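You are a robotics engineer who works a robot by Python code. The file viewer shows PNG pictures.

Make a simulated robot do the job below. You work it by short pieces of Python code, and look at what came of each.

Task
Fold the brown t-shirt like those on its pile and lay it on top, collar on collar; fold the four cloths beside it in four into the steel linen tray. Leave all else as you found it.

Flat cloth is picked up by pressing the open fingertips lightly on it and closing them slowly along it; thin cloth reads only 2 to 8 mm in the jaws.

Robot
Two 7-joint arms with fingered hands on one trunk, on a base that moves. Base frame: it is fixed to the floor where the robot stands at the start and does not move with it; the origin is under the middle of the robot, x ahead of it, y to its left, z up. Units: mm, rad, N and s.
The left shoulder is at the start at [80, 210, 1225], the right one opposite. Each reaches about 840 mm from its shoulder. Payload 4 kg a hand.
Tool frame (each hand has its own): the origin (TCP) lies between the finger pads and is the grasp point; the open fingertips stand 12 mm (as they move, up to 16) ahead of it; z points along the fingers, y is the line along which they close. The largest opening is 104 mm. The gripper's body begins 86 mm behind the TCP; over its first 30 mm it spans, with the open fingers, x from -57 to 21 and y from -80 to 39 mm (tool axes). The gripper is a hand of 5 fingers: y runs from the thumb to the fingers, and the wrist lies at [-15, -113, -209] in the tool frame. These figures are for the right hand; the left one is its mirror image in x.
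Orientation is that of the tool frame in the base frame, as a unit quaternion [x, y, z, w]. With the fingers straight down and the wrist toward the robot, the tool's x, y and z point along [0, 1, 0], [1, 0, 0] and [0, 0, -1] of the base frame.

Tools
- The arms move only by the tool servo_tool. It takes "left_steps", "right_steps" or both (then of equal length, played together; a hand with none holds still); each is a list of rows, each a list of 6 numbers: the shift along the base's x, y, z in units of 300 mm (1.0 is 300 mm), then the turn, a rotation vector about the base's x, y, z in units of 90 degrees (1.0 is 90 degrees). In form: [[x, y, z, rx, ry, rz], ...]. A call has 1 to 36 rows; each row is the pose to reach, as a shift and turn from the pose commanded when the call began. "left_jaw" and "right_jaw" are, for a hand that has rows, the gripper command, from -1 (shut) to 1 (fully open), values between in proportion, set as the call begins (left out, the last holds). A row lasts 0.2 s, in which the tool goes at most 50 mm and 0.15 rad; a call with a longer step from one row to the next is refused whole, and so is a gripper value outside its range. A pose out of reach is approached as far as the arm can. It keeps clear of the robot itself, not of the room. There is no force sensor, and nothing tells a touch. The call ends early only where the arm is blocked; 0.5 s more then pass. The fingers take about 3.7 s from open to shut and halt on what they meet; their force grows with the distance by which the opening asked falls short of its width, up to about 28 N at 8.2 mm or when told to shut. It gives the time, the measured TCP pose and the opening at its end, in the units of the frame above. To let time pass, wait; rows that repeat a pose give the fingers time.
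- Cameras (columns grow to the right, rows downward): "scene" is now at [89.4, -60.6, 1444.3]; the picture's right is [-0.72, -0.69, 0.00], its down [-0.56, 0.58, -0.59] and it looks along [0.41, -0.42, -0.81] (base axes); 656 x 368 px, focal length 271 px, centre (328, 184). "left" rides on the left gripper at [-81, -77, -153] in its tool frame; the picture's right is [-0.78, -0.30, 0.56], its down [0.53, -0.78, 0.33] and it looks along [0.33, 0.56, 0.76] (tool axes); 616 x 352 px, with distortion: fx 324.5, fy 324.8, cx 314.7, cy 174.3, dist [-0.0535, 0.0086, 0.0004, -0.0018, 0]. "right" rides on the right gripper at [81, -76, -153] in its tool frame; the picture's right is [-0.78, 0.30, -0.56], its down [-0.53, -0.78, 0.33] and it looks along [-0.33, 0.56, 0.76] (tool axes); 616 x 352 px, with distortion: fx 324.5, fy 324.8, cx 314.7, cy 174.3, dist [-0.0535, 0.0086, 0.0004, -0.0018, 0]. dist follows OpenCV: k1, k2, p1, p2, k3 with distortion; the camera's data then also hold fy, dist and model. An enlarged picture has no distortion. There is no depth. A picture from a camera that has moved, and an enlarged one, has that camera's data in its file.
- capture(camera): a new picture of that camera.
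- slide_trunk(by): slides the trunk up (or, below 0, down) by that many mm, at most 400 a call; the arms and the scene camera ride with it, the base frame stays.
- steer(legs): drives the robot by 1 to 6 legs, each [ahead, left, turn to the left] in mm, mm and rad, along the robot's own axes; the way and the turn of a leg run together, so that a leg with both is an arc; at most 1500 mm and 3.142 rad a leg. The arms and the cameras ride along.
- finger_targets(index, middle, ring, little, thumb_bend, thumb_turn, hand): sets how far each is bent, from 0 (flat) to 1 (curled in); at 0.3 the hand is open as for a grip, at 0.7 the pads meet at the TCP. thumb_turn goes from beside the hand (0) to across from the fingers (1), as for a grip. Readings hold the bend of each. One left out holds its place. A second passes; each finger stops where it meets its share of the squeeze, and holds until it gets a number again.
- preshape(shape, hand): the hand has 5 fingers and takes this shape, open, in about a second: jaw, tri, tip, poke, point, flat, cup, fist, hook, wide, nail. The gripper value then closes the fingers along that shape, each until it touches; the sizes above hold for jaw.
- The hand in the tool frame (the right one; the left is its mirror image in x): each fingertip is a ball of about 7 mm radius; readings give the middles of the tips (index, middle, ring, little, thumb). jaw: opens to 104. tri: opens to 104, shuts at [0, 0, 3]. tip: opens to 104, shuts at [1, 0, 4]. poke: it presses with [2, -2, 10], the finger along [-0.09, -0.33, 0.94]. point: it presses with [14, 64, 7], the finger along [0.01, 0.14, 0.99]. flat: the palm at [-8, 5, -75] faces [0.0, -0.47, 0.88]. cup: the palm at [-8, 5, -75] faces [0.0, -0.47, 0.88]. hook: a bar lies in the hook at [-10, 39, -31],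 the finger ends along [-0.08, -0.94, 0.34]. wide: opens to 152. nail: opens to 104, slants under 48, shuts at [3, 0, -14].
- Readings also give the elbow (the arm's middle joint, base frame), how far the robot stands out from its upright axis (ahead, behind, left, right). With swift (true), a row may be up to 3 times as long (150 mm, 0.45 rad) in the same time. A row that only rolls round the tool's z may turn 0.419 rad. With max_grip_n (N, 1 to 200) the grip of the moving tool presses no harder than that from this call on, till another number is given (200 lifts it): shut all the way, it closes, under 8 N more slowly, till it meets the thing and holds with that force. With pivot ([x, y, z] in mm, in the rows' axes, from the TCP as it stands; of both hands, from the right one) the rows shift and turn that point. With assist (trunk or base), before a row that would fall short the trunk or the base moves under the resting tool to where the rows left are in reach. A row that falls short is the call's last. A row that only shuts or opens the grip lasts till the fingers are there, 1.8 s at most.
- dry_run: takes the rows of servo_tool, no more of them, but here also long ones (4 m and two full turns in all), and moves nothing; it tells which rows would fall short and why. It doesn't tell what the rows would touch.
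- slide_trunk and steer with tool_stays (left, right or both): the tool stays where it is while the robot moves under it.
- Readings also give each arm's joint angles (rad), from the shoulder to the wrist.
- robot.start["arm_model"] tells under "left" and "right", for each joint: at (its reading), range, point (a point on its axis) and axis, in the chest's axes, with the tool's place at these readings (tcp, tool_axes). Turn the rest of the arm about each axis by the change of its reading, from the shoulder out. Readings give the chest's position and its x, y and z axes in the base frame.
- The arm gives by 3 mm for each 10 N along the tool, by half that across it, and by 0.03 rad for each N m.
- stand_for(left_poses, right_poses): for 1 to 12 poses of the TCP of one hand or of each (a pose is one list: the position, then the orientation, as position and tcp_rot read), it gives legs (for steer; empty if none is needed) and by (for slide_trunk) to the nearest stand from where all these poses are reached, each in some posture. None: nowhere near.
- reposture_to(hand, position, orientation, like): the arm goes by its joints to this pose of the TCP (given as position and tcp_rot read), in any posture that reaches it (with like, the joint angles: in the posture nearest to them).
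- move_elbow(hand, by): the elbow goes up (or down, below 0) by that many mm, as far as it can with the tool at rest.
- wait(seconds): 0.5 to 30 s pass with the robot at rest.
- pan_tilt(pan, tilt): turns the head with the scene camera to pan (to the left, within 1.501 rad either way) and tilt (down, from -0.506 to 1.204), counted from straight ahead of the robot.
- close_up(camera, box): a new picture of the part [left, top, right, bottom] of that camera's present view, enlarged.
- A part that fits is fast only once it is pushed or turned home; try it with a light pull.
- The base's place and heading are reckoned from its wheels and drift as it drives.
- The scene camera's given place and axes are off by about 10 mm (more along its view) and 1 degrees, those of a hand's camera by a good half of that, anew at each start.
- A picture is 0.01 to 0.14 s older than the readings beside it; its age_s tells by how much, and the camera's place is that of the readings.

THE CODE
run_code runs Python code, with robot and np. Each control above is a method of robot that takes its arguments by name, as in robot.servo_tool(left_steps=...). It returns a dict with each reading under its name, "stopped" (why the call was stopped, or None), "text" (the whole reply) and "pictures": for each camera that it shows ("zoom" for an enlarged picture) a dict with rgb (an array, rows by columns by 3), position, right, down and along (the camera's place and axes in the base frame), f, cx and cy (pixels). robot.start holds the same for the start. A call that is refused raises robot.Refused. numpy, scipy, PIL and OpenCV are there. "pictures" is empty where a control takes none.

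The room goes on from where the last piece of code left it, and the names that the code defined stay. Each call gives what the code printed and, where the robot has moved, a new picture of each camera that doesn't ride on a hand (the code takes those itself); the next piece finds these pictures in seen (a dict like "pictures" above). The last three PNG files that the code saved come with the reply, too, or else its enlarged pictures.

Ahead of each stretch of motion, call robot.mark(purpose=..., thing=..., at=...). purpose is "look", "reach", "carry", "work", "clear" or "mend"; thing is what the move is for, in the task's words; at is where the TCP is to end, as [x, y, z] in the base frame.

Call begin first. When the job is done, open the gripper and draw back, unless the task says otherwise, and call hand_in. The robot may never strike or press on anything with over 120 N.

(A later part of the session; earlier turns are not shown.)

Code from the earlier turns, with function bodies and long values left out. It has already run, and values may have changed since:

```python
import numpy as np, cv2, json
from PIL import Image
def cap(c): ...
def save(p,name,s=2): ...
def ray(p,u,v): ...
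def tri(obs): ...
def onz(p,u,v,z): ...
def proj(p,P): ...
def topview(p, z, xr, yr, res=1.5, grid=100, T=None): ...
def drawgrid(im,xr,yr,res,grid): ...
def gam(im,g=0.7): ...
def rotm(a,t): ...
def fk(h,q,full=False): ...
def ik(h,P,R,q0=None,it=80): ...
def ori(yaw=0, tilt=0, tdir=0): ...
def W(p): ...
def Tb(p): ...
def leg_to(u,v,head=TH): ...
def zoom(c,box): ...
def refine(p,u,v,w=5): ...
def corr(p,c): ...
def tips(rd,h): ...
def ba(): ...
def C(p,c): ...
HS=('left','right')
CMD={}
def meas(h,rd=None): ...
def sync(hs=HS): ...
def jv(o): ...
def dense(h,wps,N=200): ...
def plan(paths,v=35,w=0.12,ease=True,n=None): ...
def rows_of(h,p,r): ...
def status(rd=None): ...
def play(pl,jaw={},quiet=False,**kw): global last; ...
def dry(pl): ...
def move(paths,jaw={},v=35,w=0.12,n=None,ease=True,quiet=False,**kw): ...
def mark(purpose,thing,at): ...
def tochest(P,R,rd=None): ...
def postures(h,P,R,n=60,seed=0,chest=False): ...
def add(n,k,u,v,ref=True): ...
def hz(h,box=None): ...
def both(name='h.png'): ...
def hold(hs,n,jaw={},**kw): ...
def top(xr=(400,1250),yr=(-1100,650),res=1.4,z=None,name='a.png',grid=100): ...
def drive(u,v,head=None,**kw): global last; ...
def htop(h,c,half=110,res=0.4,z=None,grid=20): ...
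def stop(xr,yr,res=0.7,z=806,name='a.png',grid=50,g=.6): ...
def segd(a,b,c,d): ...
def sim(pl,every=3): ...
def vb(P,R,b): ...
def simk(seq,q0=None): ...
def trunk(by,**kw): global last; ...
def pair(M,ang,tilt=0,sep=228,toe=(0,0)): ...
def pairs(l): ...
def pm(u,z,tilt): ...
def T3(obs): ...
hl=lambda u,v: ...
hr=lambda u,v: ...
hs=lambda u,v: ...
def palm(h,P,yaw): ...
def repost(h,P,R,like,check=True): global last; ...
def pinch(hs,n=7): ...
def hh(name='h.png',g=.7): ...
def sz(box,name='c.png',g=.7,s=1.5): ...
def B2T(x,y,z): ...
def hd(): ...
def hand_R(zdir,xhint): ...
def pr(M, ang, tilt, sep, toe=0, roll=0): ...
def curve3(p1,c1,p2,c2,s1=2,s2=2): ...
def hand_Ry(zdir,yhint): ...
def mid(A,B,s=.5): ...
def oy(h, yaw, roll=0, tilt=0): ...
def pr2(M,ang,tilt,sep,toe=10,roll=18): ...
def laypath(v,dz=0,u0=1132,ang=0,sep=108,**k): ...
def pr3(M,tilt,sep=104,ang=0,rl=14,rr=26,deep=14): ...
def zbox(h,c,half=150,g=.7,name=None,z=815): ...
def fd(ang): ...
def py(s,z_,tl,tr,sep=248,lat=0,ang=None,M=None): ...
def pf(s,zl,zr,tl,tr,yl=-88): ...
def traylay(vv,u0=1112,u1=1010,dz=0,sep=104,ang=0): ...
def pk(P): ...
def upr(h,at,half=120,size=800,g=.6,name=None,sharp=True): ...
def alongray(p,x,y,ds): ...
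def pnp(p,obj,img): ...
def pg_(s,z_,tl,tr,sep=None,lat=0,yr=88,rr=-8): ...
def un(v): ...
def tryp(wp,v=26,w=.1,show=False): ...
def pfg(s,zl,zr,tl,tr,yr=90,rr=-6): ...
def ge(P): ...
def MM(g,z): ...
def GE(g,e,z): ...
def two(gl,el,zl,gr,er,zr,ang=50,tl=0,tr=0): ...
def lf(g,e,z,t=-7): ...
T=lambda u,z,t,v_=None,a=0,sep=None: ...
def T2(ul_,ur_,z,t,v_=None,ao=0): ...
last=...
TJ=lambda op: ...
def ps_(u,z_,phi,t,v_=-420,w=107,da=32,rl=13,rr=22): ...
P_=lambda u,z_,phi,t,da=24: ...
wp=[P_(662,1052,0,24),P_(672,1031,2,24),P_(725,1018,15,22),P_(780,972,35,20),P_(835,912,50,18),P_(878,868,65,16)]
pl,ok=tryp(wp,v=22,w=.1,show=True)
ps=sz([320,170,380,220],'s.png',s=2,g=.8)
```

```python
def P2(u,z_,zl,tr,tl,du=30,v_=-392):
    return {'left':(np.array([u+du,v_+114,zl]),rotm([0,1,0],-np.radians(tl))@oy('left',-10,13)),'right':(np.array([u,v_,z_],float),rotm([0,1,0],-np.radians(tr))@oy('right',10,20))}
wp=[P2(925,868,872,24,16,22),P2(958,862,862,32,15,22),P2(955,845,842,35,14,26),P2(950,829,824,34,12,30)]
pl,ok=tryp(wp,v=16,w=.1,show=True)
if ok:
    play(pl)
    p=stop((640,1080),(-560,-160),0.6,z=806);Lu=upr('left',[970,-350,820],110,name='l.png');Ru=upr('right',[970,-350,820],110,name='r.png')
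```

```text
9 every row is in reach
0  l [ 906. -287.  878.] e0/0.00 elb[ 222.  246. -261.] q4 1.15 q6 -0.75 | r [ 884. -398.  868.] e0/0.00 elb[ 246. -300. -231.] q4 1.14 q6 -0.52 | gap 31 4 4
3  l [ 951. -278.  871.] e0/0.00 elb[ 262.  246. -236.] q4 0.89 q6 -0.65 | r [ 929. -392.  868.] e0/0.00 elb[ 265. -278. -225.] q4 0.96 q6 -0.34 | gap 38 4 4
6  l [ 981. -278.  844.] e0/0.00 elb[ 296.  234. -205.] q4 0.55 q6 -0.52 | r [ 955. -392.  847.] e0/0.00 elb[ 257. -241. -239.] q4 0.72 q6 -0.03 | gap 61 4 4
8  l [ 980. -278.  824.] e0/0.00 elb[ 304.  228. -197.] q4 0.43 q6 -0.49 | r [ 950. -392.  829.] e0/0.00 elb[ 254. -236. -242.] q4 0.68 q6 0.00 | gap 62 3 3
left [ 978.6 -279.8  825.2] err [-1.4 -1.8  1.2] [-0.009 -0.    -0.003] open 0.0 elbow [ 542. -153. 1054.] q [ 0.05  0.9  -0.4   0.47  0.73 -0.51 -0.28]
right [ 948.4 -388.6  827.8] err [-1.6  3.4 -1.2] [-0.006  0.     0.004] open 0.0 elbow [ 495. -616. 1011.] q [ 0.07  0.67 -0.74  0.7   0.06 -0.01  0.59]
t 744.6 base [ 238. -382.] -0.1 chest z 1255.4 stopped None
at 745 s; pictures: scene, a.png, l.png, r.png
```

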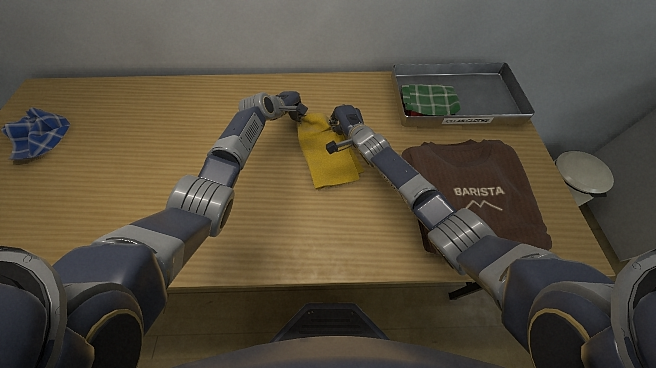

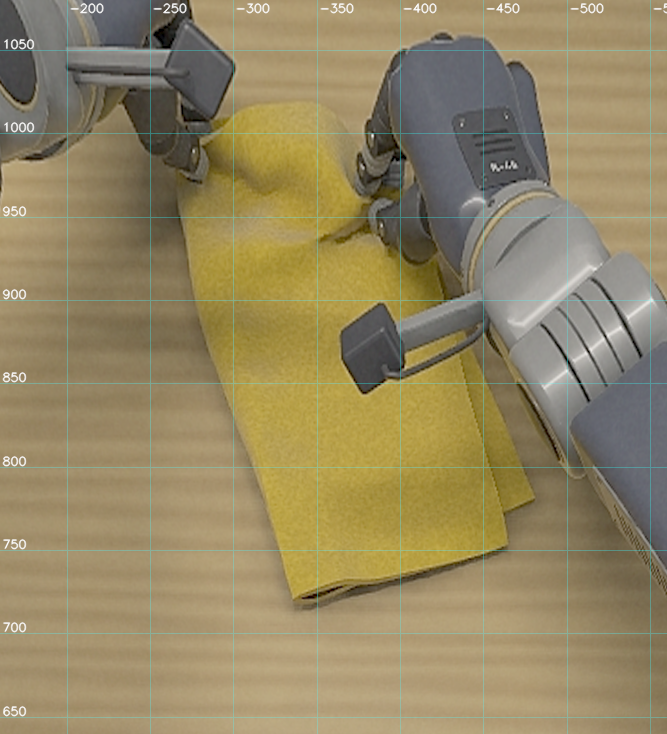

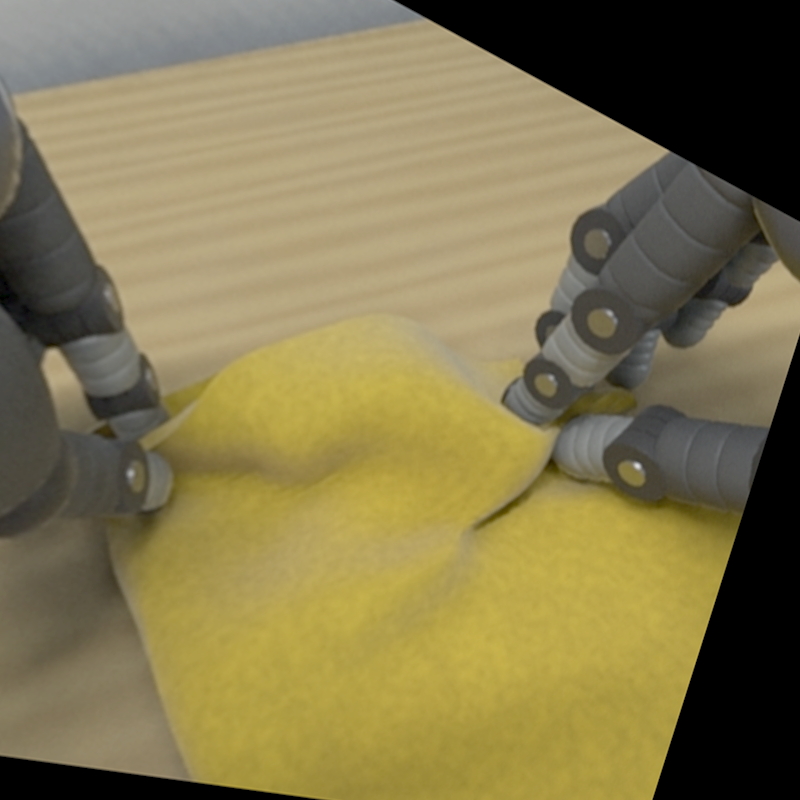

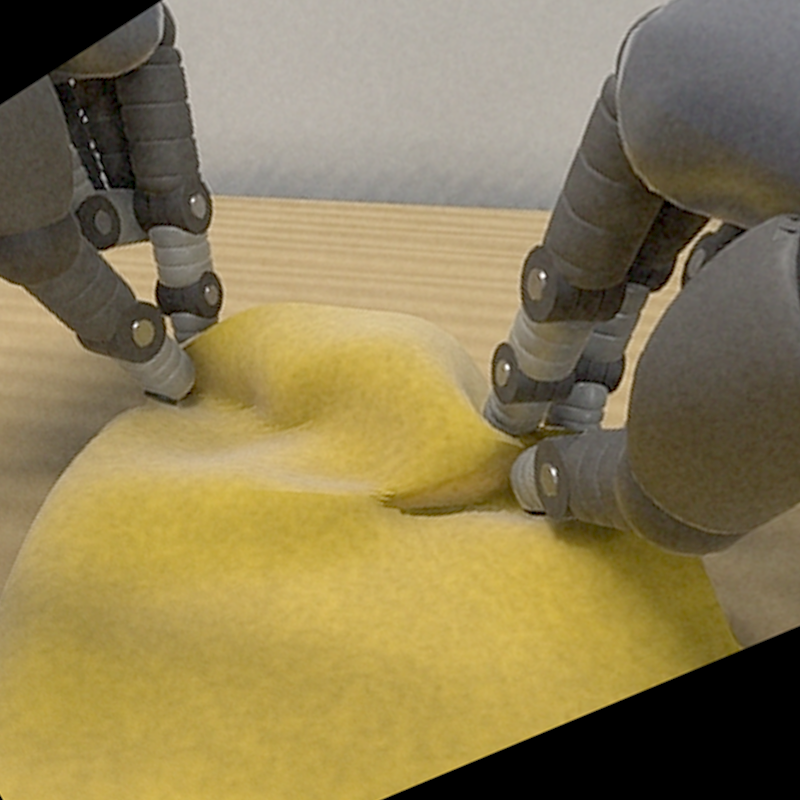

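```python
mark('clear','yellow cloth',[900,-380,900])
Lc,Rc=CMD['left'][0],CMD['right'][0]
move({'left':[Lc+[4,3,3]],'right':[Rc+[14,0,8]]},{'left':36,'right':34},n=8,ease=False,quiet=True)
print(last['left_opening'],last['right_opening'])
Lu=upr('left',[970,-350,820],110,name='l.png');Ru=upr('right',[970,-350,820],110,name='r.png')
```

```text
36.1 33.7
at 747 s; pictures: scene, l.png, r.png
```

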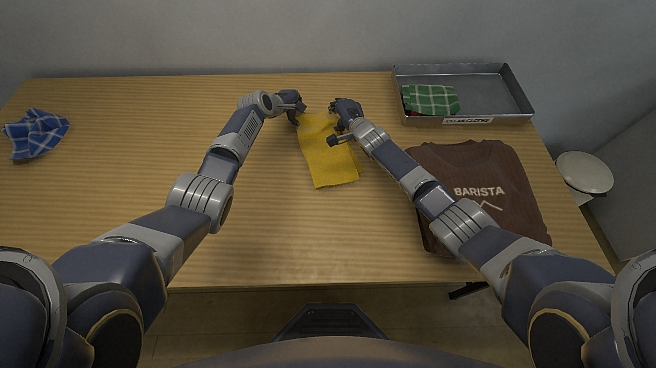

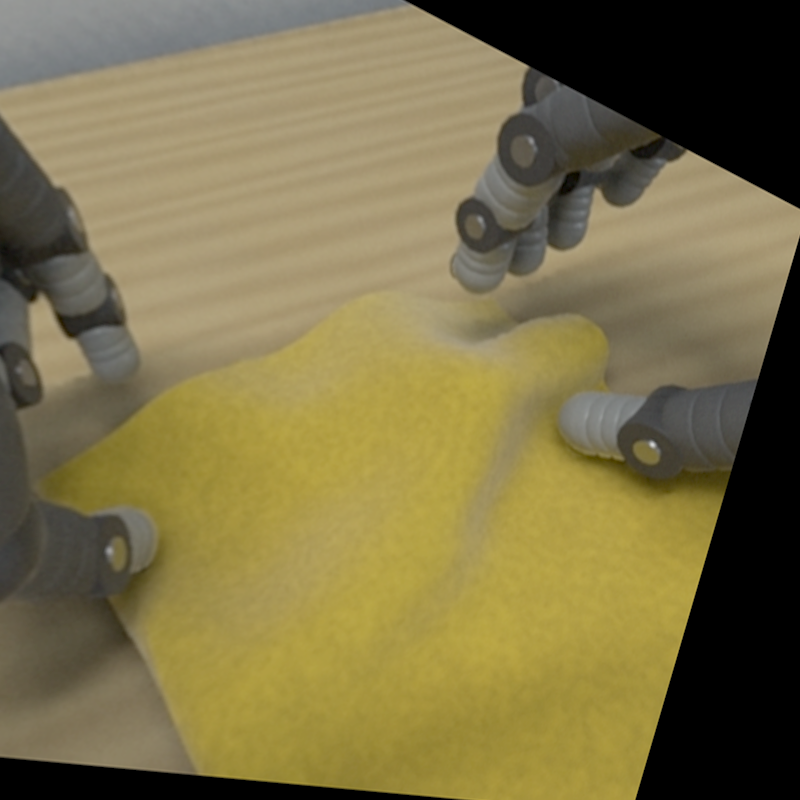

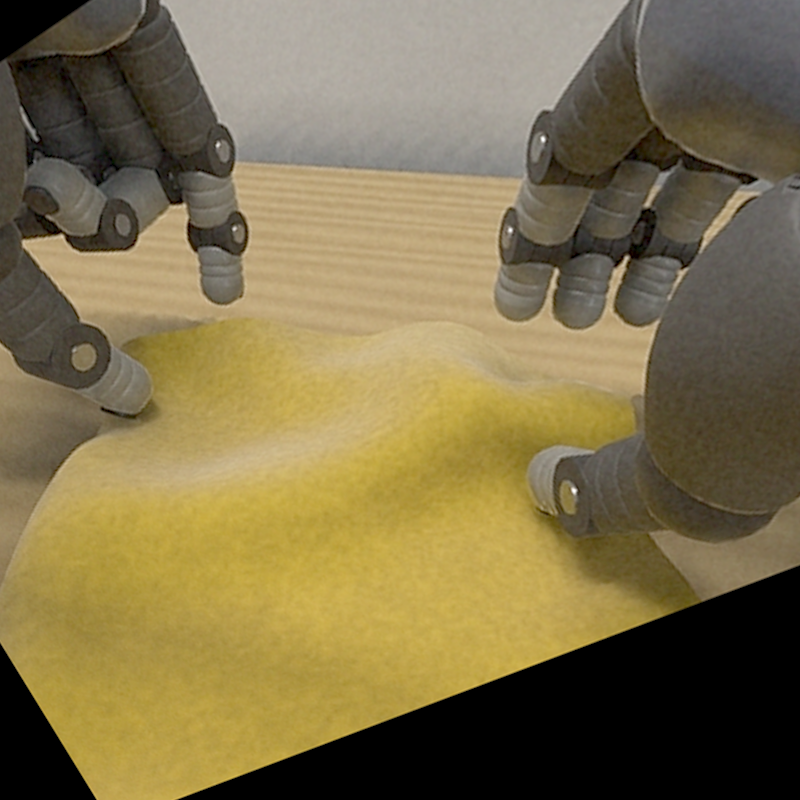

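```python
Lc,Rc=CMD['left'][0],CMD['right'][0]
hv=pr2([890,-355,905],8,4,220,10,18)
pl=plan({'left':[Lc+[2,4,25],(Lc+[-35,20,62],mid(CMD['left'][1],hv['left'][1],.5)),hv['left']],'right':[Rc+[0,-4,25],(Rc+[-20,-35,55],mid(CMD['right'][1],hv['right'][1],.5)),hv['right']]},v=26,w=.12)
r=dry(pl)
if 'every row is in reach' in r['text']:
    play(pl,{'left':44,'right':44});p=stop((660,1060),(-540,-180),0.5,z=807);Lu=upr('left',[960,-370,810],110,name='l.png');Ru=upr('right',[960,-370,810],110,name='r.png')
```

```text
8 rows: every row is in reach
left fingertips at the last pose, as now bent (base frame): [[729.0, -581.0, 905.0], [710.0, -546.0, 949.0], [715.0, -528.0, 952.0], [718.0, -515.0, 954.0], [682.0, -559.0, 902.0]]
right fingertips at the last pose, as now bent (base frame): [[677.0, -773.0, 904.0], [675.0, -789.0, 899.0], [674.0, -805.0, 898.0], [674.0, -824.0, 905.0], [627.0, -775.0, 900.0]]
left [ 872.5 -247.6  906.9] err [-2.2 -1.5  1.9] [-0.001 -0.003  0.002] open 42.8 elbow [ 464. -123.  997.] q [ 0.28  0.59 -0.42  1.3   0.43 -1.09  0.17]
right [ 903.9 -461.   904.7] err [-1.4  3.  -0.3] [-0.005 -0.003  0.   ] open 43.0 elbow [ 563. -742. 1154.] q [ 0.49  1.22 -1.61  1.    1.43 -0.59  0.24]
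t 749.3 base [ 238. -382.] -0.1 chest z 1256.2 stopped None
at 749 s; pictures: scene, a.png, l.png, r.png
```

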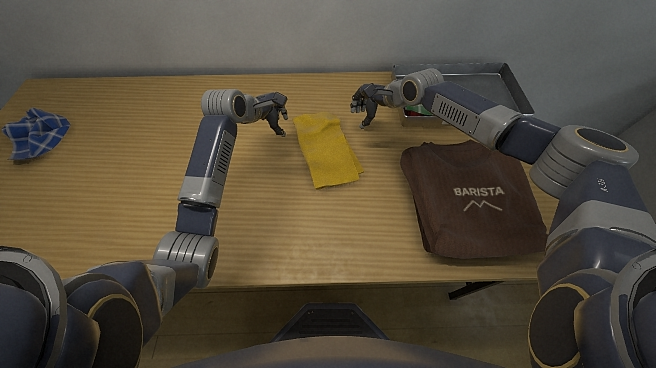

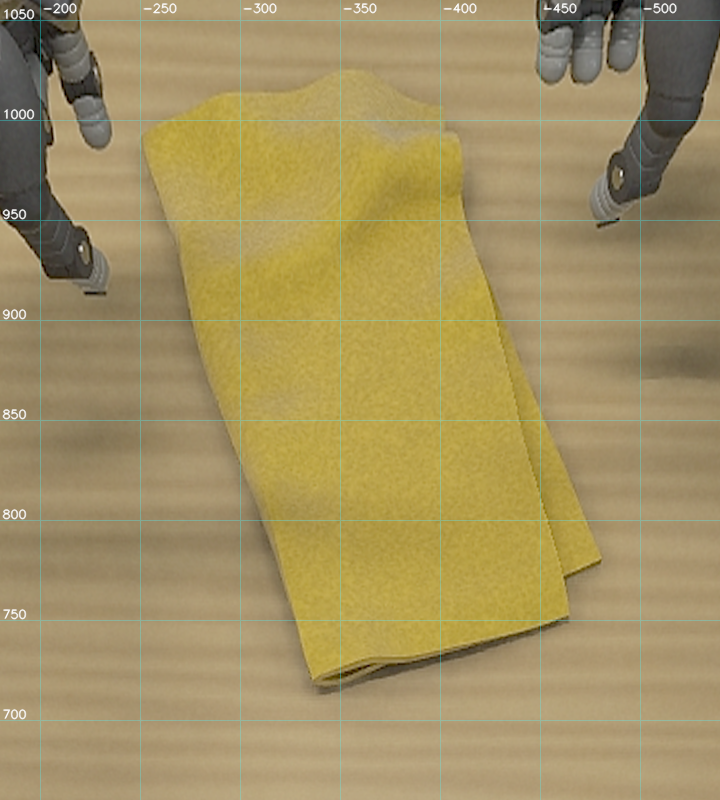

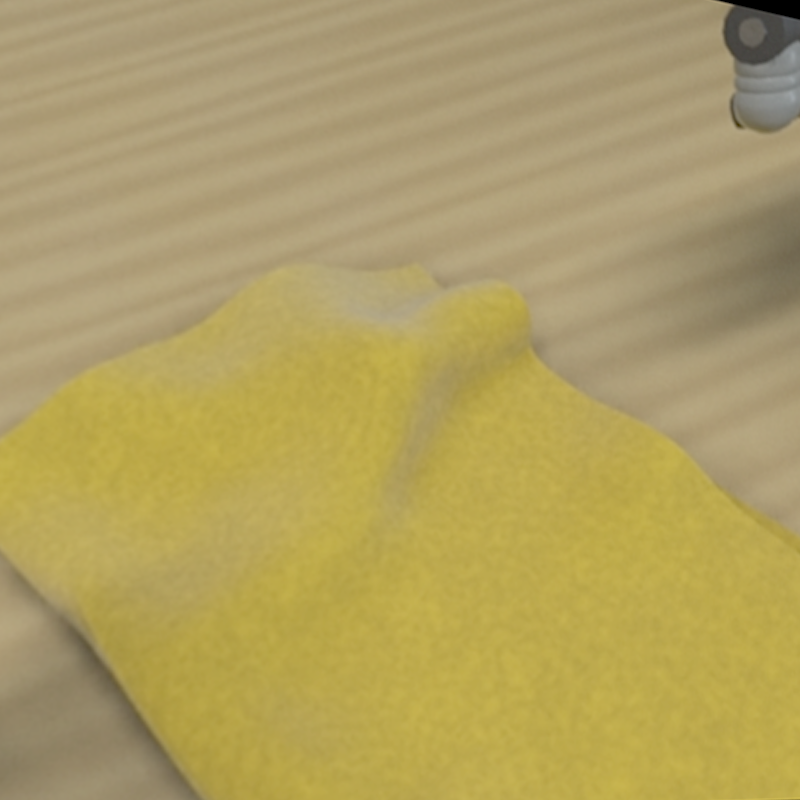

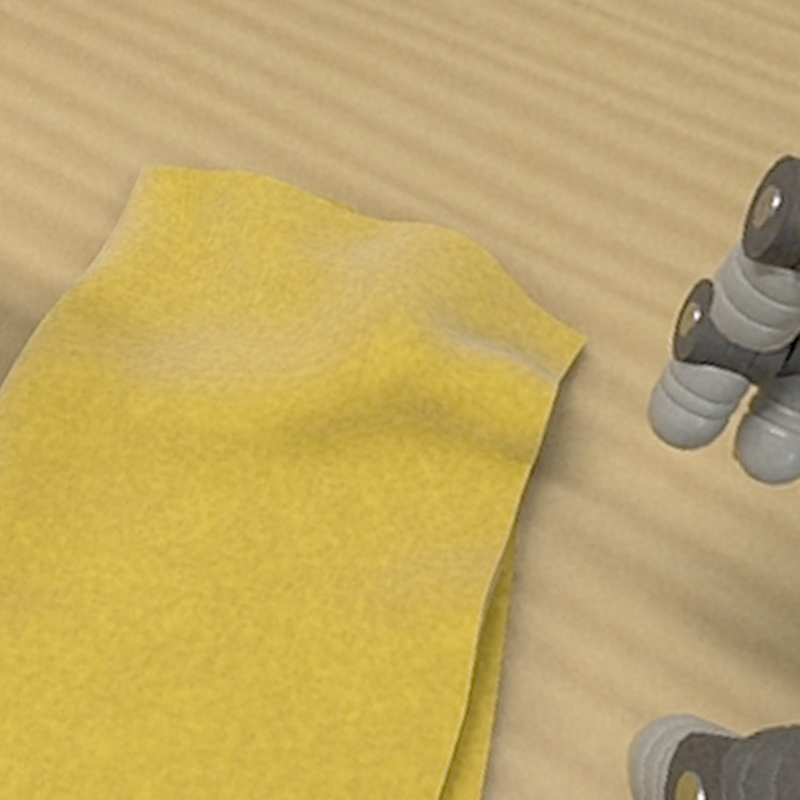

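```python
ang=17.4;M=np.array([876.5,-361.5,810.])
pl,ok=tryp([pr2(M+[0,0,62],ang-2,2,140),pr2(M+[0,0,26],ang,1,106)],v=26,show=True)
if ok:
    mark('reach','yellow cloth',M)
    last=robot.preshape(shape='tip',hand='right')
    play(pl,{'left':44,'right':44},max_grip_n=12)
    Image.fromarray(np.hstack([htop('left',M,160,0.5,z=808),htop('right',M,160,0.5,z=808)])).save('c.png')
    for h in HS: print(Tb(tips(last,h)).round(1)[[0,4]].tolist())
```

```text
5 every row is in reach
0  l [ 869. -258.  900.] e0/0.00 elb[ 220.  255. -261.] q4 1.30 q6 -1.08 | r [ 903. -456.  900.] e0/0.00 elb[ 319. -353. -106.] q4 0.96 q6 -0.60 | gap 122 4 4
3  l [ 859. -307.  848.] e0/0.00 elb[ 209.  234. -270.] q4 1.22 q6 -0.96 | r [ 893. -417.  848.] e0/0.00 elb[ 329. -307. -133.] q4 0.73 q6 -0.62 | gap 35 4 4
4  l [ 861. -311.  836.] e0/0.00 elb[ 210.  232. -269.] q4 1.18 q6 -0.93 | r [ 892. -412.  836.] e0/0.00 elb[ 329. -297. -139.] q4 0.68 q6 -0.62 | gap 26 4 4
left [ 859.1 -312.6  838.1] err [-1.5 -1.6  2.1] [-0.003 -0.001  0.005] open 42.8 elbow [ 450. -149.  986.] q [ 0.11  0.51 -0.48  1.2   0.16 -0.94  0.59]
right [ 890.9 -409.4  835.1] err [-1.4  2.6 -0.9] [ 0.001 -0.003  0.006] open 43.3 elbow [ 571. -680. 1113.] q [ 0.26  1.08 -1.47  0.7   1.61 -0.62 -0.19]
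t 752.3 base [ 238. -382.] -0.1 chest z 1256.1 stopped None
[[888.7, -310.6, 834.3], [830.0, -318.1, 834.3]]
[[915.3, -395.4, 832.0], [863.3, -422.8, 831.9]]
at 752 s; pictures: scene, c.png
```

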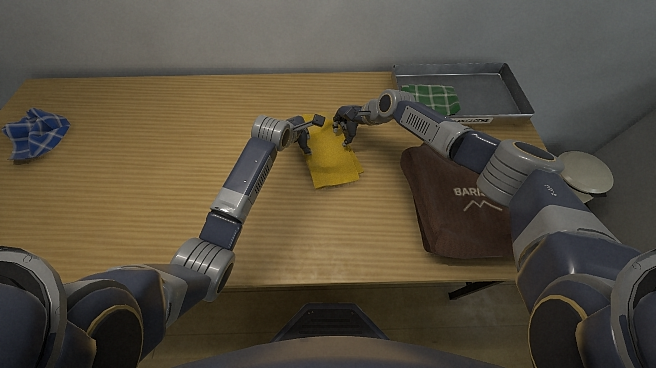

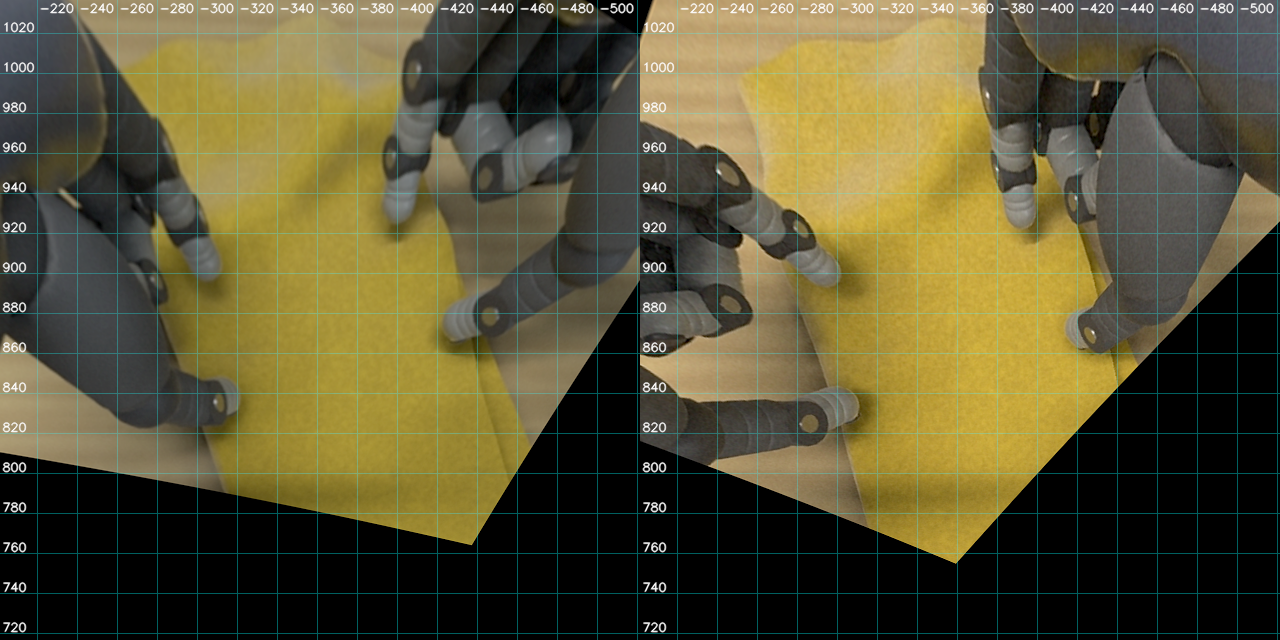

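```python
M=np.array([880,-361,810.5])
g=pr2(M,ang,0.5,108);g['left']=(g['left'][0]+[0,0,-1.5],g['left'][1]);g['right']=(g['right'][0]+[0,0,0.5],g['right'][1])
move(pairs([g]),v=8,max_grip_n=12)
for h in HS: print(Tb(tips(last,h)).round(1)[[0,4]].tolist())
pinch(HS,10)
mark('work','yellow cloth',M+[0,0,200])
move(pairs([pr2(M+[0,0,70],ang,2,109)]),v=14)
Lu=upr('left',[880,-380,850],120,name='l.png');Ru=upr('right',[870,-340,850],120,name='r.png');ps=sz([280,100,390,200],'s.png',s=2,g=.7)
```

```text
left [ 862.6 -311.2  815.9] err [-1.3 -1.7  6.9] [-0.007 -0.004  0.005] open 43.3 elbow [ 453. -150.  988.] q [ 0.1   0.52 -0.47  1.1   0.18 -0.86  0.57]
right [ 894.4 -409.5  816.2] err [-1.8  3.   5.2] [-0.004 -0.002  0.008] open 44.4 elbow [ 573. -659. 1105.] q [ 0.19  1.05 -1.4   0.56  1.67 -0.63 -0.32]
t 753.6 base [ 238. -382.] -0.1 chest z 1256.5 stopped None
[[890.3, -308.5, 813.0], [833.0, -317.2, 812.7]]
[[918.8, -395.4, 812.8], [866.9, -421.2, 813.3]]
left tips [-1.5, 7.5, 5.6] [8.1, -3.9, -54.4] [-0.5, -12.3, 4.2]
right tips [3.1, 0.0, 3.3] [-9.5, -4.1, -48.1] [1.8, -22.9, 2.1]
left [ 862.5 -311.2  882.2] err [-1.2 -2.3  1.7] [-0.001 -0.001  0.004] open 0.0 elbow [ 459. -148.  990.] q [ 0.11  0.55 -0.46  1.3   0.16 -1.05  0.59]
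right [ 894.5 -410.3  879.9] err [-1.8  2.7 -0.6] [-0.003  0.001  0.001] open 6.3 elbow [ 577. -698. 1137.] q [ 0.32  1.17 -1.52  0.82  1.58 -0.65 -0.05]
t 757.8 base [ 238. -382.] -0.1 chest z 1255.8 stopped None
at 758 s; pictures: scene, l.png, r.png, s.png
```

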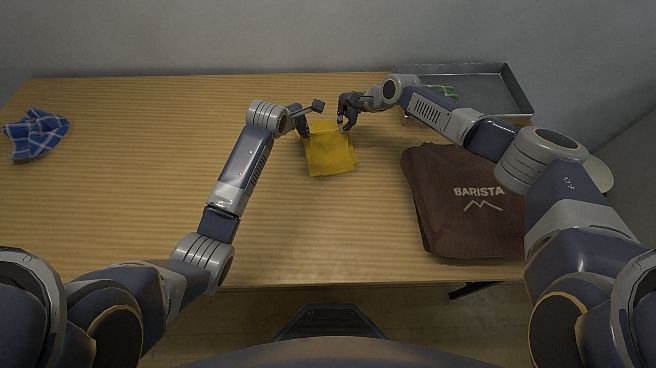

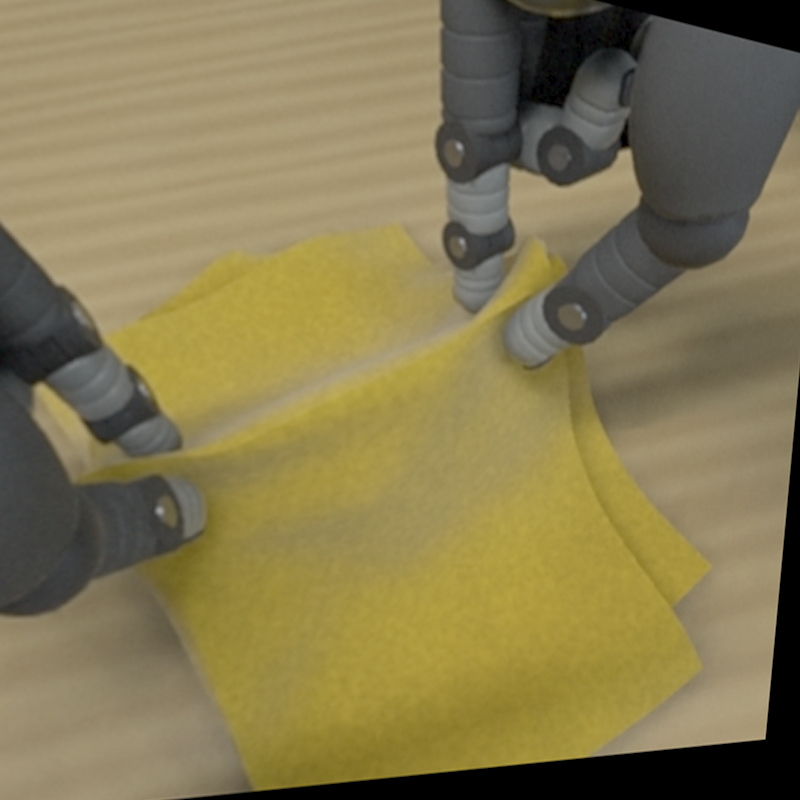

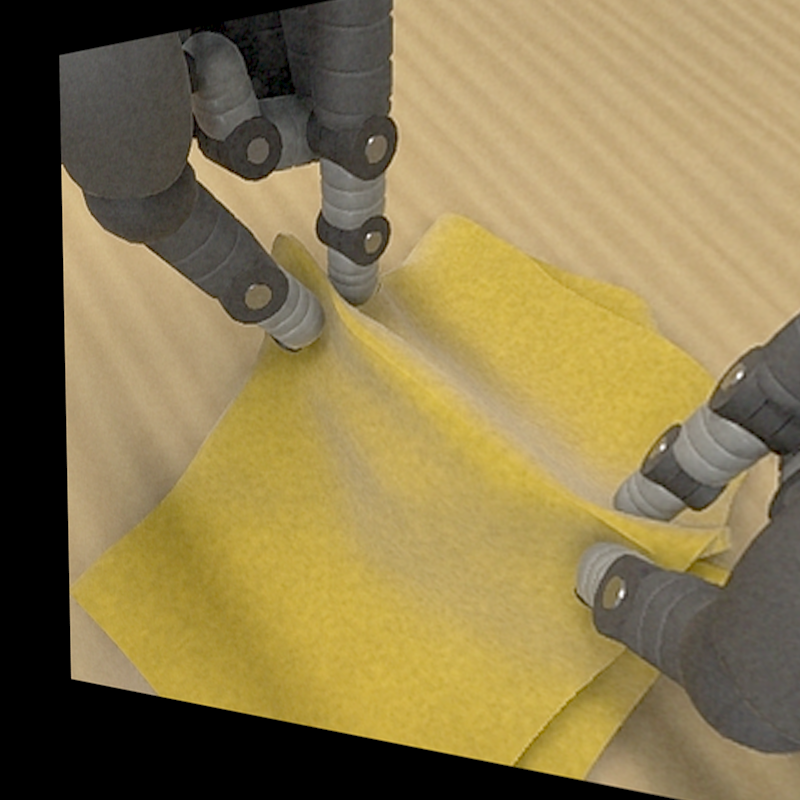

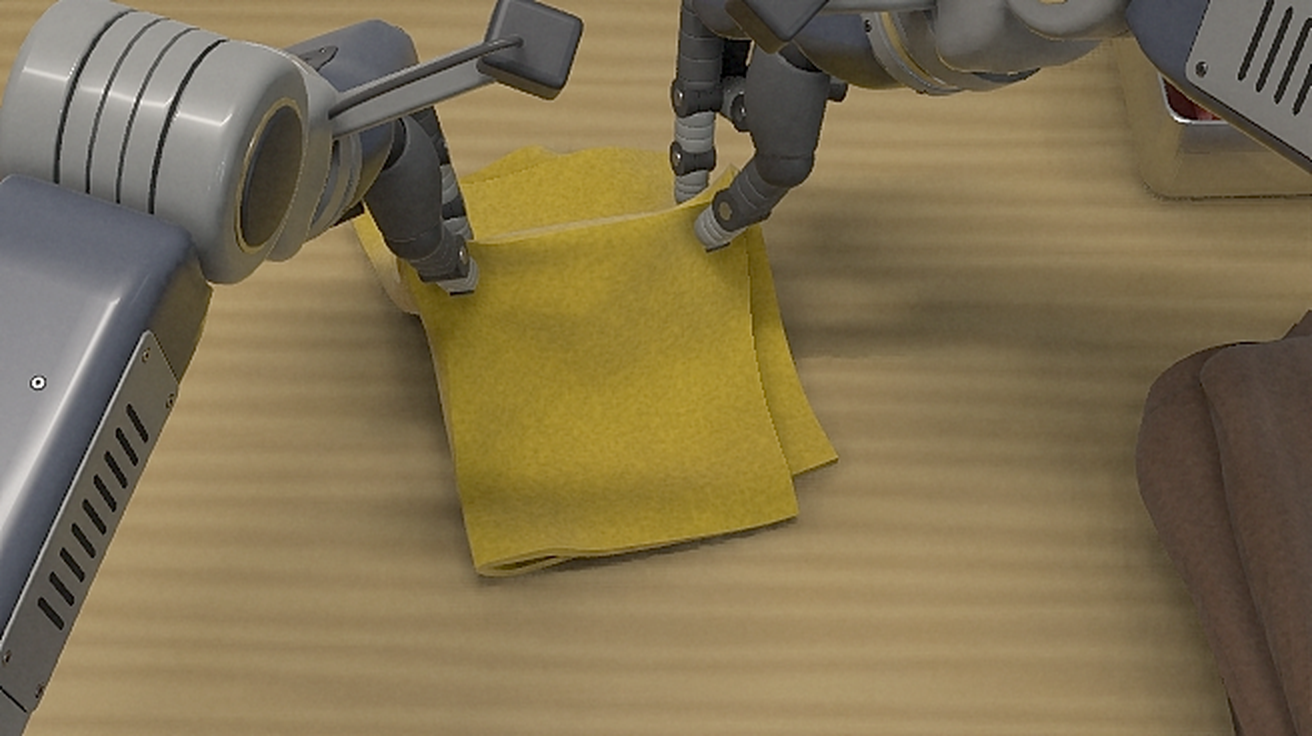

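```python
pl,ok=tryp([pr2(M+[0,0,130],ang-1,5,109),pr2([872,-372,1010],9,16,109),pr2(B2T(620,0,1075),hd(),28,109)],v=24,show=True)
if ok:
    play(pl);Lu=upr('left',[860,-390,1000],130,name='l.png');Ru=upr('right',[860,-370,1000],130,name='r.png');ps=sz([275,40,385,150],'s.png',s=2,g=.7)
```

```text
10 every row is in reach
0  l [ 864. -309.  890.] e0/0.00 elb[ 221.  236. -263.] q4 1.30 q6 -1.06 | r [ 896. -413.  890.] e0/0.00 elb[ 332. -320. -115.] q4 0.84 q6 -0.66 | gap 29 4 4
3  l [ 865. -310.  957.] e0/0.00 elb[ 231.  240. -257.] q4 1.45 q6 -1.17 | r [ 894. -415.  957.] e0/0.00 elb[ 328. -354.  -83.] q4 1.09 q6 -0.62 | gap 29 4 4
6  l [ 863. -321. 1026.] e0/0.00 elb[ 234.  246. -255.] q4 1.60 q6 -1.14 | r [ 876. -429. 1026.] e0/0.00 elb[ 302. -399.  -62.] q4 1.47 q6 -0.58 | gap 29 4 4
9  l [ 858. -329. 1075.] e0/0.00 elb[ 235.  253. -253.] q4 1.69 q6 -1.08 | r [ 858. -438. 1075.] e0/0.00 elb[ 283. -411.  -87.] q4 1.70 q6 -0.77 | gap 29 4 4
left [ 857.  -330.4 1077.1] err [-1.4 -1.8  2.1] [-0.003  0.001  0.002] open 0.0 elbow [ 478. -128. 1003.] q [ 0.21  0.63 -0.51  1.71  0.32 -1.09  0.27]
right [ 857.4 -434.9 1074.9] err [-0.9  2.8 -0.1] [-0.004  0.004 -0.001] open 4.1 elbow [ 529. -790. 1164.] q [ 0.7   1.26 -1.5   1.71  0.47 -0.8   1.12]
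t 760.4 base [ 238. -382.] -0.1 chest z 1255.3 stopped None
at 761 s; pictures: scene, l.png, r.png, s.png
```

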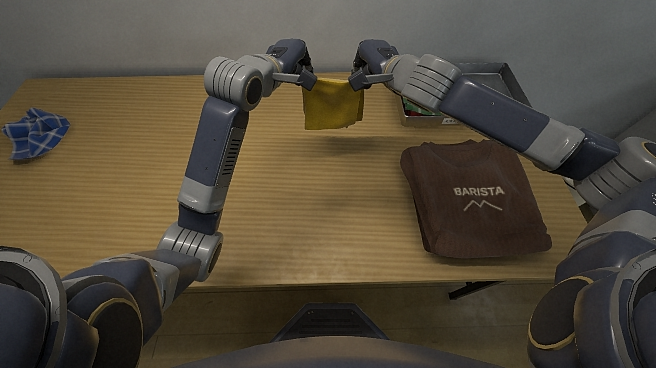

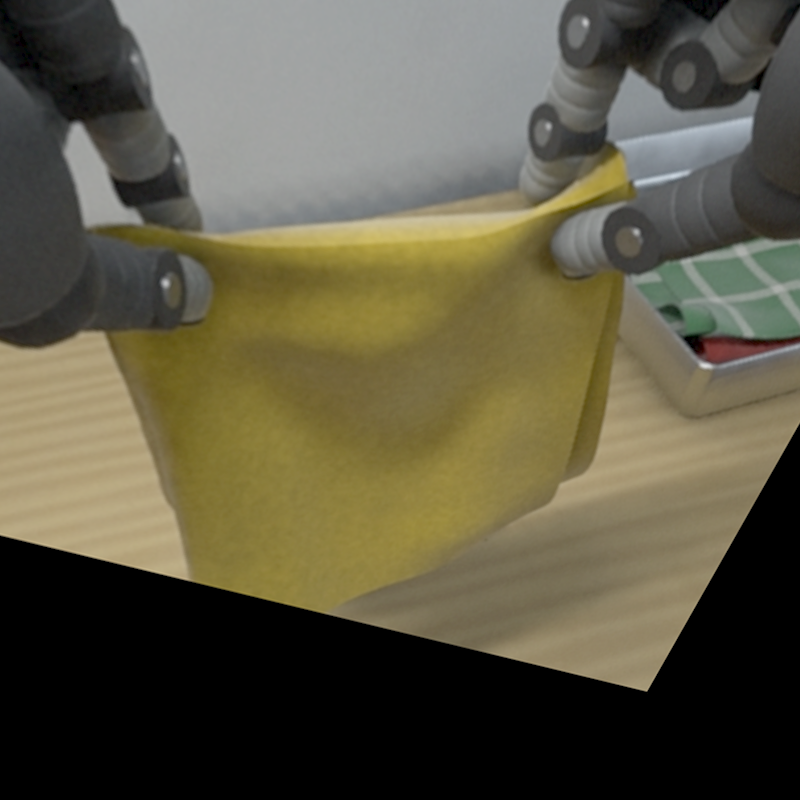

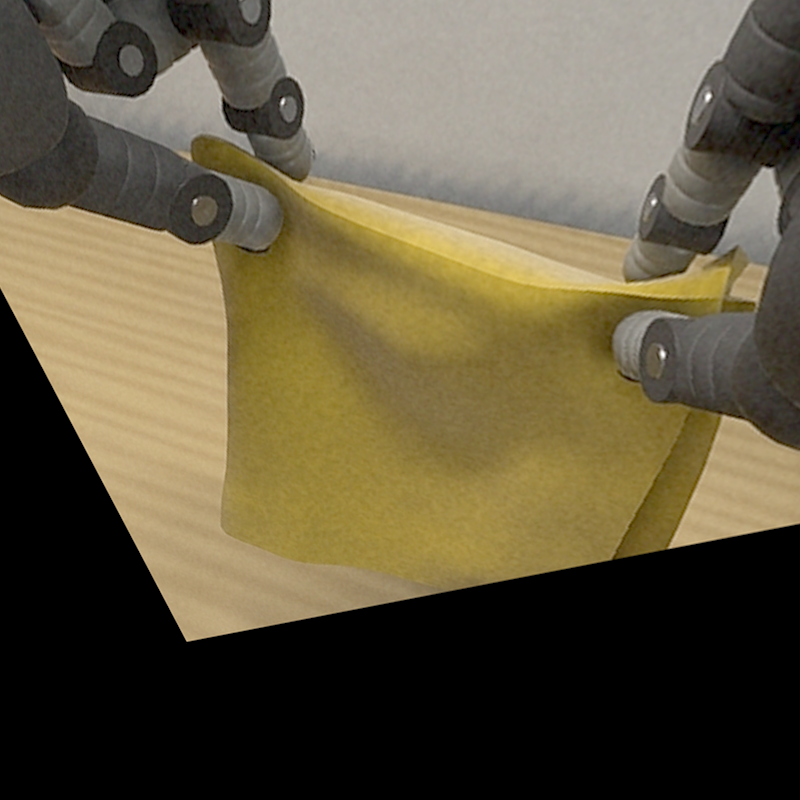

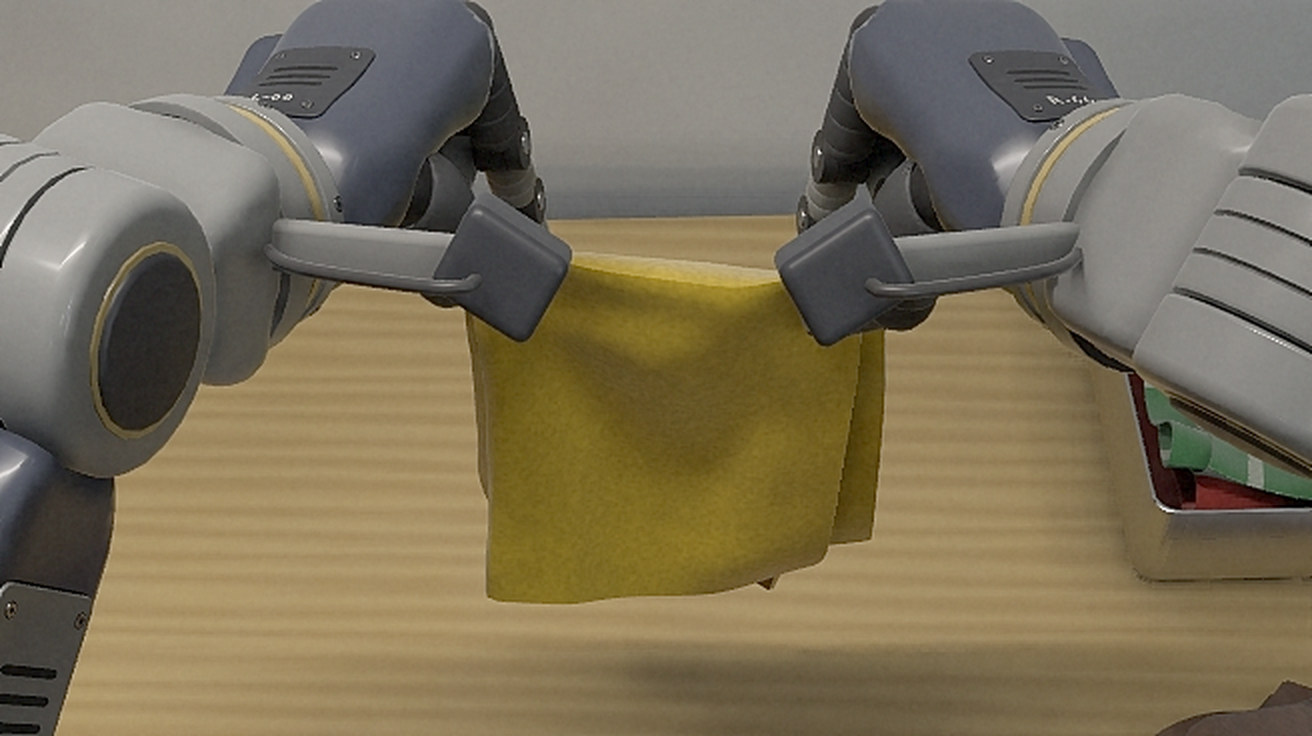

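```python
mark('carry','yellow cloth',[1010,-900,850])
drive(276,-800,0)
p=stop((880,1260),(-1120,-560),0.6,z=850)
```

```text
left [ 897.4 -744.6 1076.6] err [-1.4 -1.8  2.1] [-0.001  0.003  0.002] open 0.0 elbow [ 518. -542. 1003.] q [ 0.21  0.63 -0.51  1.71  0.32 -1.09  0.27]
right [ 897.3 -849.1 1074.7] err [-0.9  2.7 -0.1] [-0.004  0.006 -0.001] open 4.1 elbow [  570. -1204.  1164.] q [ 0.7   1.26 -1.5   1.71  0.47 -0.8   1.12]
t 764.5 base [ 285. -797.] 0.1 chest z 1255.3 stopped None
at 765 s; pictures: scene, a.png
```

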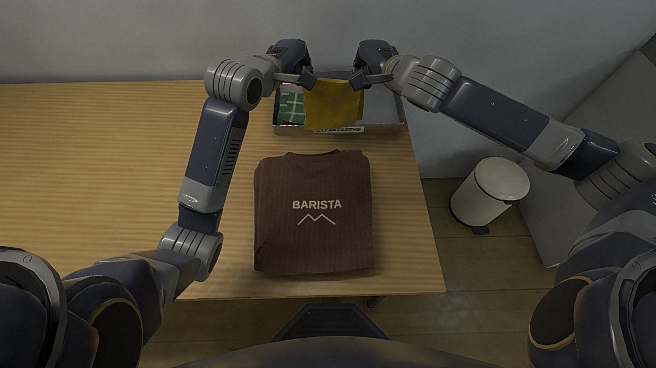

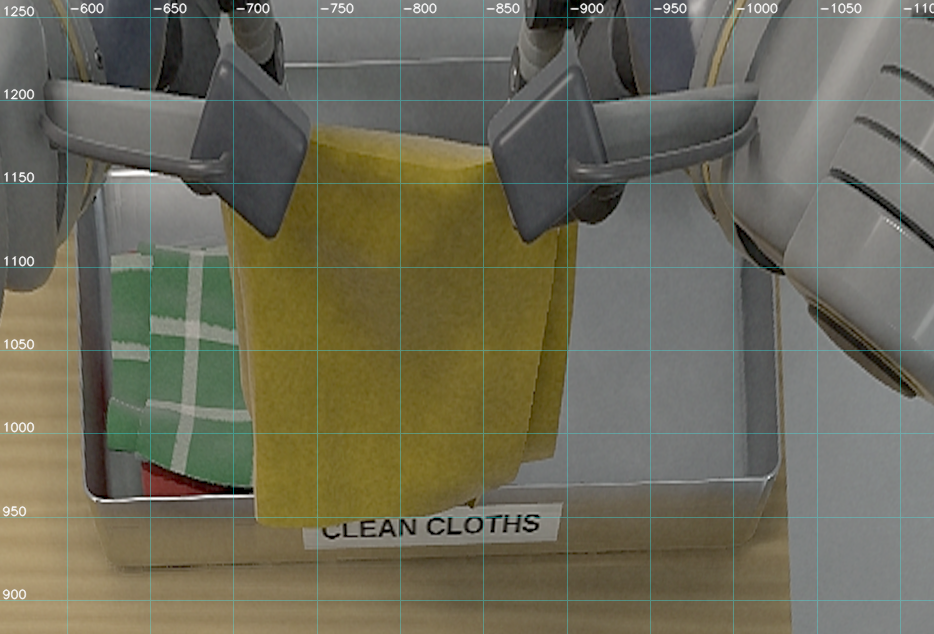

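```python
trunk(1142-last['chest position'][2],tool_stays='both')
vv=-903;SP=109
pl,ok=tryp([T(1010,1050,40,-855),T(1105,1005,50,-895),T(1142,972,54)],v=28,show=True)
if ok:
    play(pl);Lu=upr('left',[1160,-910,880],130,name='l.png');Ru=upr('right',[1160,-890,880],130,name='r.png');ps=sz([320,5,430,110],'s.png',s=2,g=.7)
```

```text
left [ 897.7 -743.6 1077. ] err [-1.1 -0.8  2.5] [-0.003  0.001  0.005] open 0.0 elbow [ 590. -539.  953.] q [ 0.16  0.95 -0.44  1.7   0.41 -1.38  0.36]
right [ 897.7 -848.2 1075.4] err [-0.5  3.7  0.6] [-0.004  0.006 -0.001] open 4.1 elbow [  587. -1206.  1129.] q [ 0.67  1.55 -1.32  1.71  0.82 -0.93  1.04]
t 768.0 base [ 285. -797.] 0.1 chest z 1141.3 stopped None
12 left hand would fall short: row 12 (row 12: joint 4 at its end (1 is at the shoulder); short by 4.0 mm and 0.0 rad; the last pose is in reach with the trunk moved by -50.0 mm; with assist the robot looks for a place from which the rows are in reach)
0  l [ 909. -748. 1073.] e0/0.00 elb[ 308.  254. -189.] q4 1.66 q6 -1.32 | r [ 908. -857. 1074.] e0/0.00 elb[ 297. -414.  -17.] q4 1.68 q6 -0.88 | gap 30 4 4
3  l [ 977. -785. 1060.] e0/0.00 elb[ 315.  234. -184.] q4 1.40 q6 -0.98 | r [ 977. -894. 1060.] e0/0.00 elb[ 295. -413.  -40.] q4 1.47 q6 -0.61 | gap 29 4 4
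6  l [1049. -819. 1035.] e0/0.00 elb[ 327.  209. -168.] q4 1.04 q6 -0.58 | r [1049. -928. 1035.] e0/0.00 elb[ 307. -396.  -55.] q4 1.16 q6 -0.28 | gap 29 4 4
9  l [1118. -844.  995.] e0/0.00 elb[ 346.  167. -130.] q4 0.47 q6 -0.09 | r [1118. -953.  995.] e0/0.00 elb[ 337. -352.  -55.] q4 0.69 q6 0.14 | gap 29 4 4
11  l [1142. -848.  972.] e5/0.00 elb[355. 139. -91.] q4 0.05 q6 0.20 | r [1142. -958.  972.] e0/0.00 elb[ 353. -313.  -62.] q4 0.39 q6 0.34 | gap 29 4 4
at 768 s; pictures: scene
```

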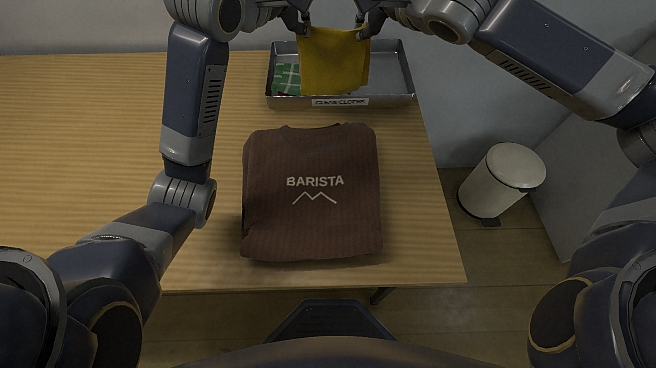

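```python
vv=-900
pl,ok=tryp([T(1010,1050,40,-855),T(1098,1005,48,-893),T(1131,968,51)],v=28)
if ok:
    play(pl);Lu=upr('left',[1150,-910,880],130,name='l.png');Ru=upr('right',[1150,-890,880],130,name='r.png');ps=sz([320,5,430,110],'s.png',s=2,g=.7)
```

```text
12 every row is in reach
left [1128.8 -845.6  969.7] err [-2.2 -0.1  1.7] [ 0.001  0.003 -0.   ] open 0.0 elbow [ 633. -636. 1025.] q [-0.22  1.23 -0.48  0.29  0.19  0.03  0.33]
right [1130.3 -950.5  968.2] err [-0.7  4.   0.2] [-0.003  0.003 -0.006] open 4.3 elbow [  631. -1128.  1081.] q [ 0.36  1.36 -1.64  0.56  0.82  0.21  0.74]
t 771.9 base [ 285. -797.] 0.1 chest z 1141.9 stopped None
at 773 s; pictures: scene, l.png, r.png, s.png
```

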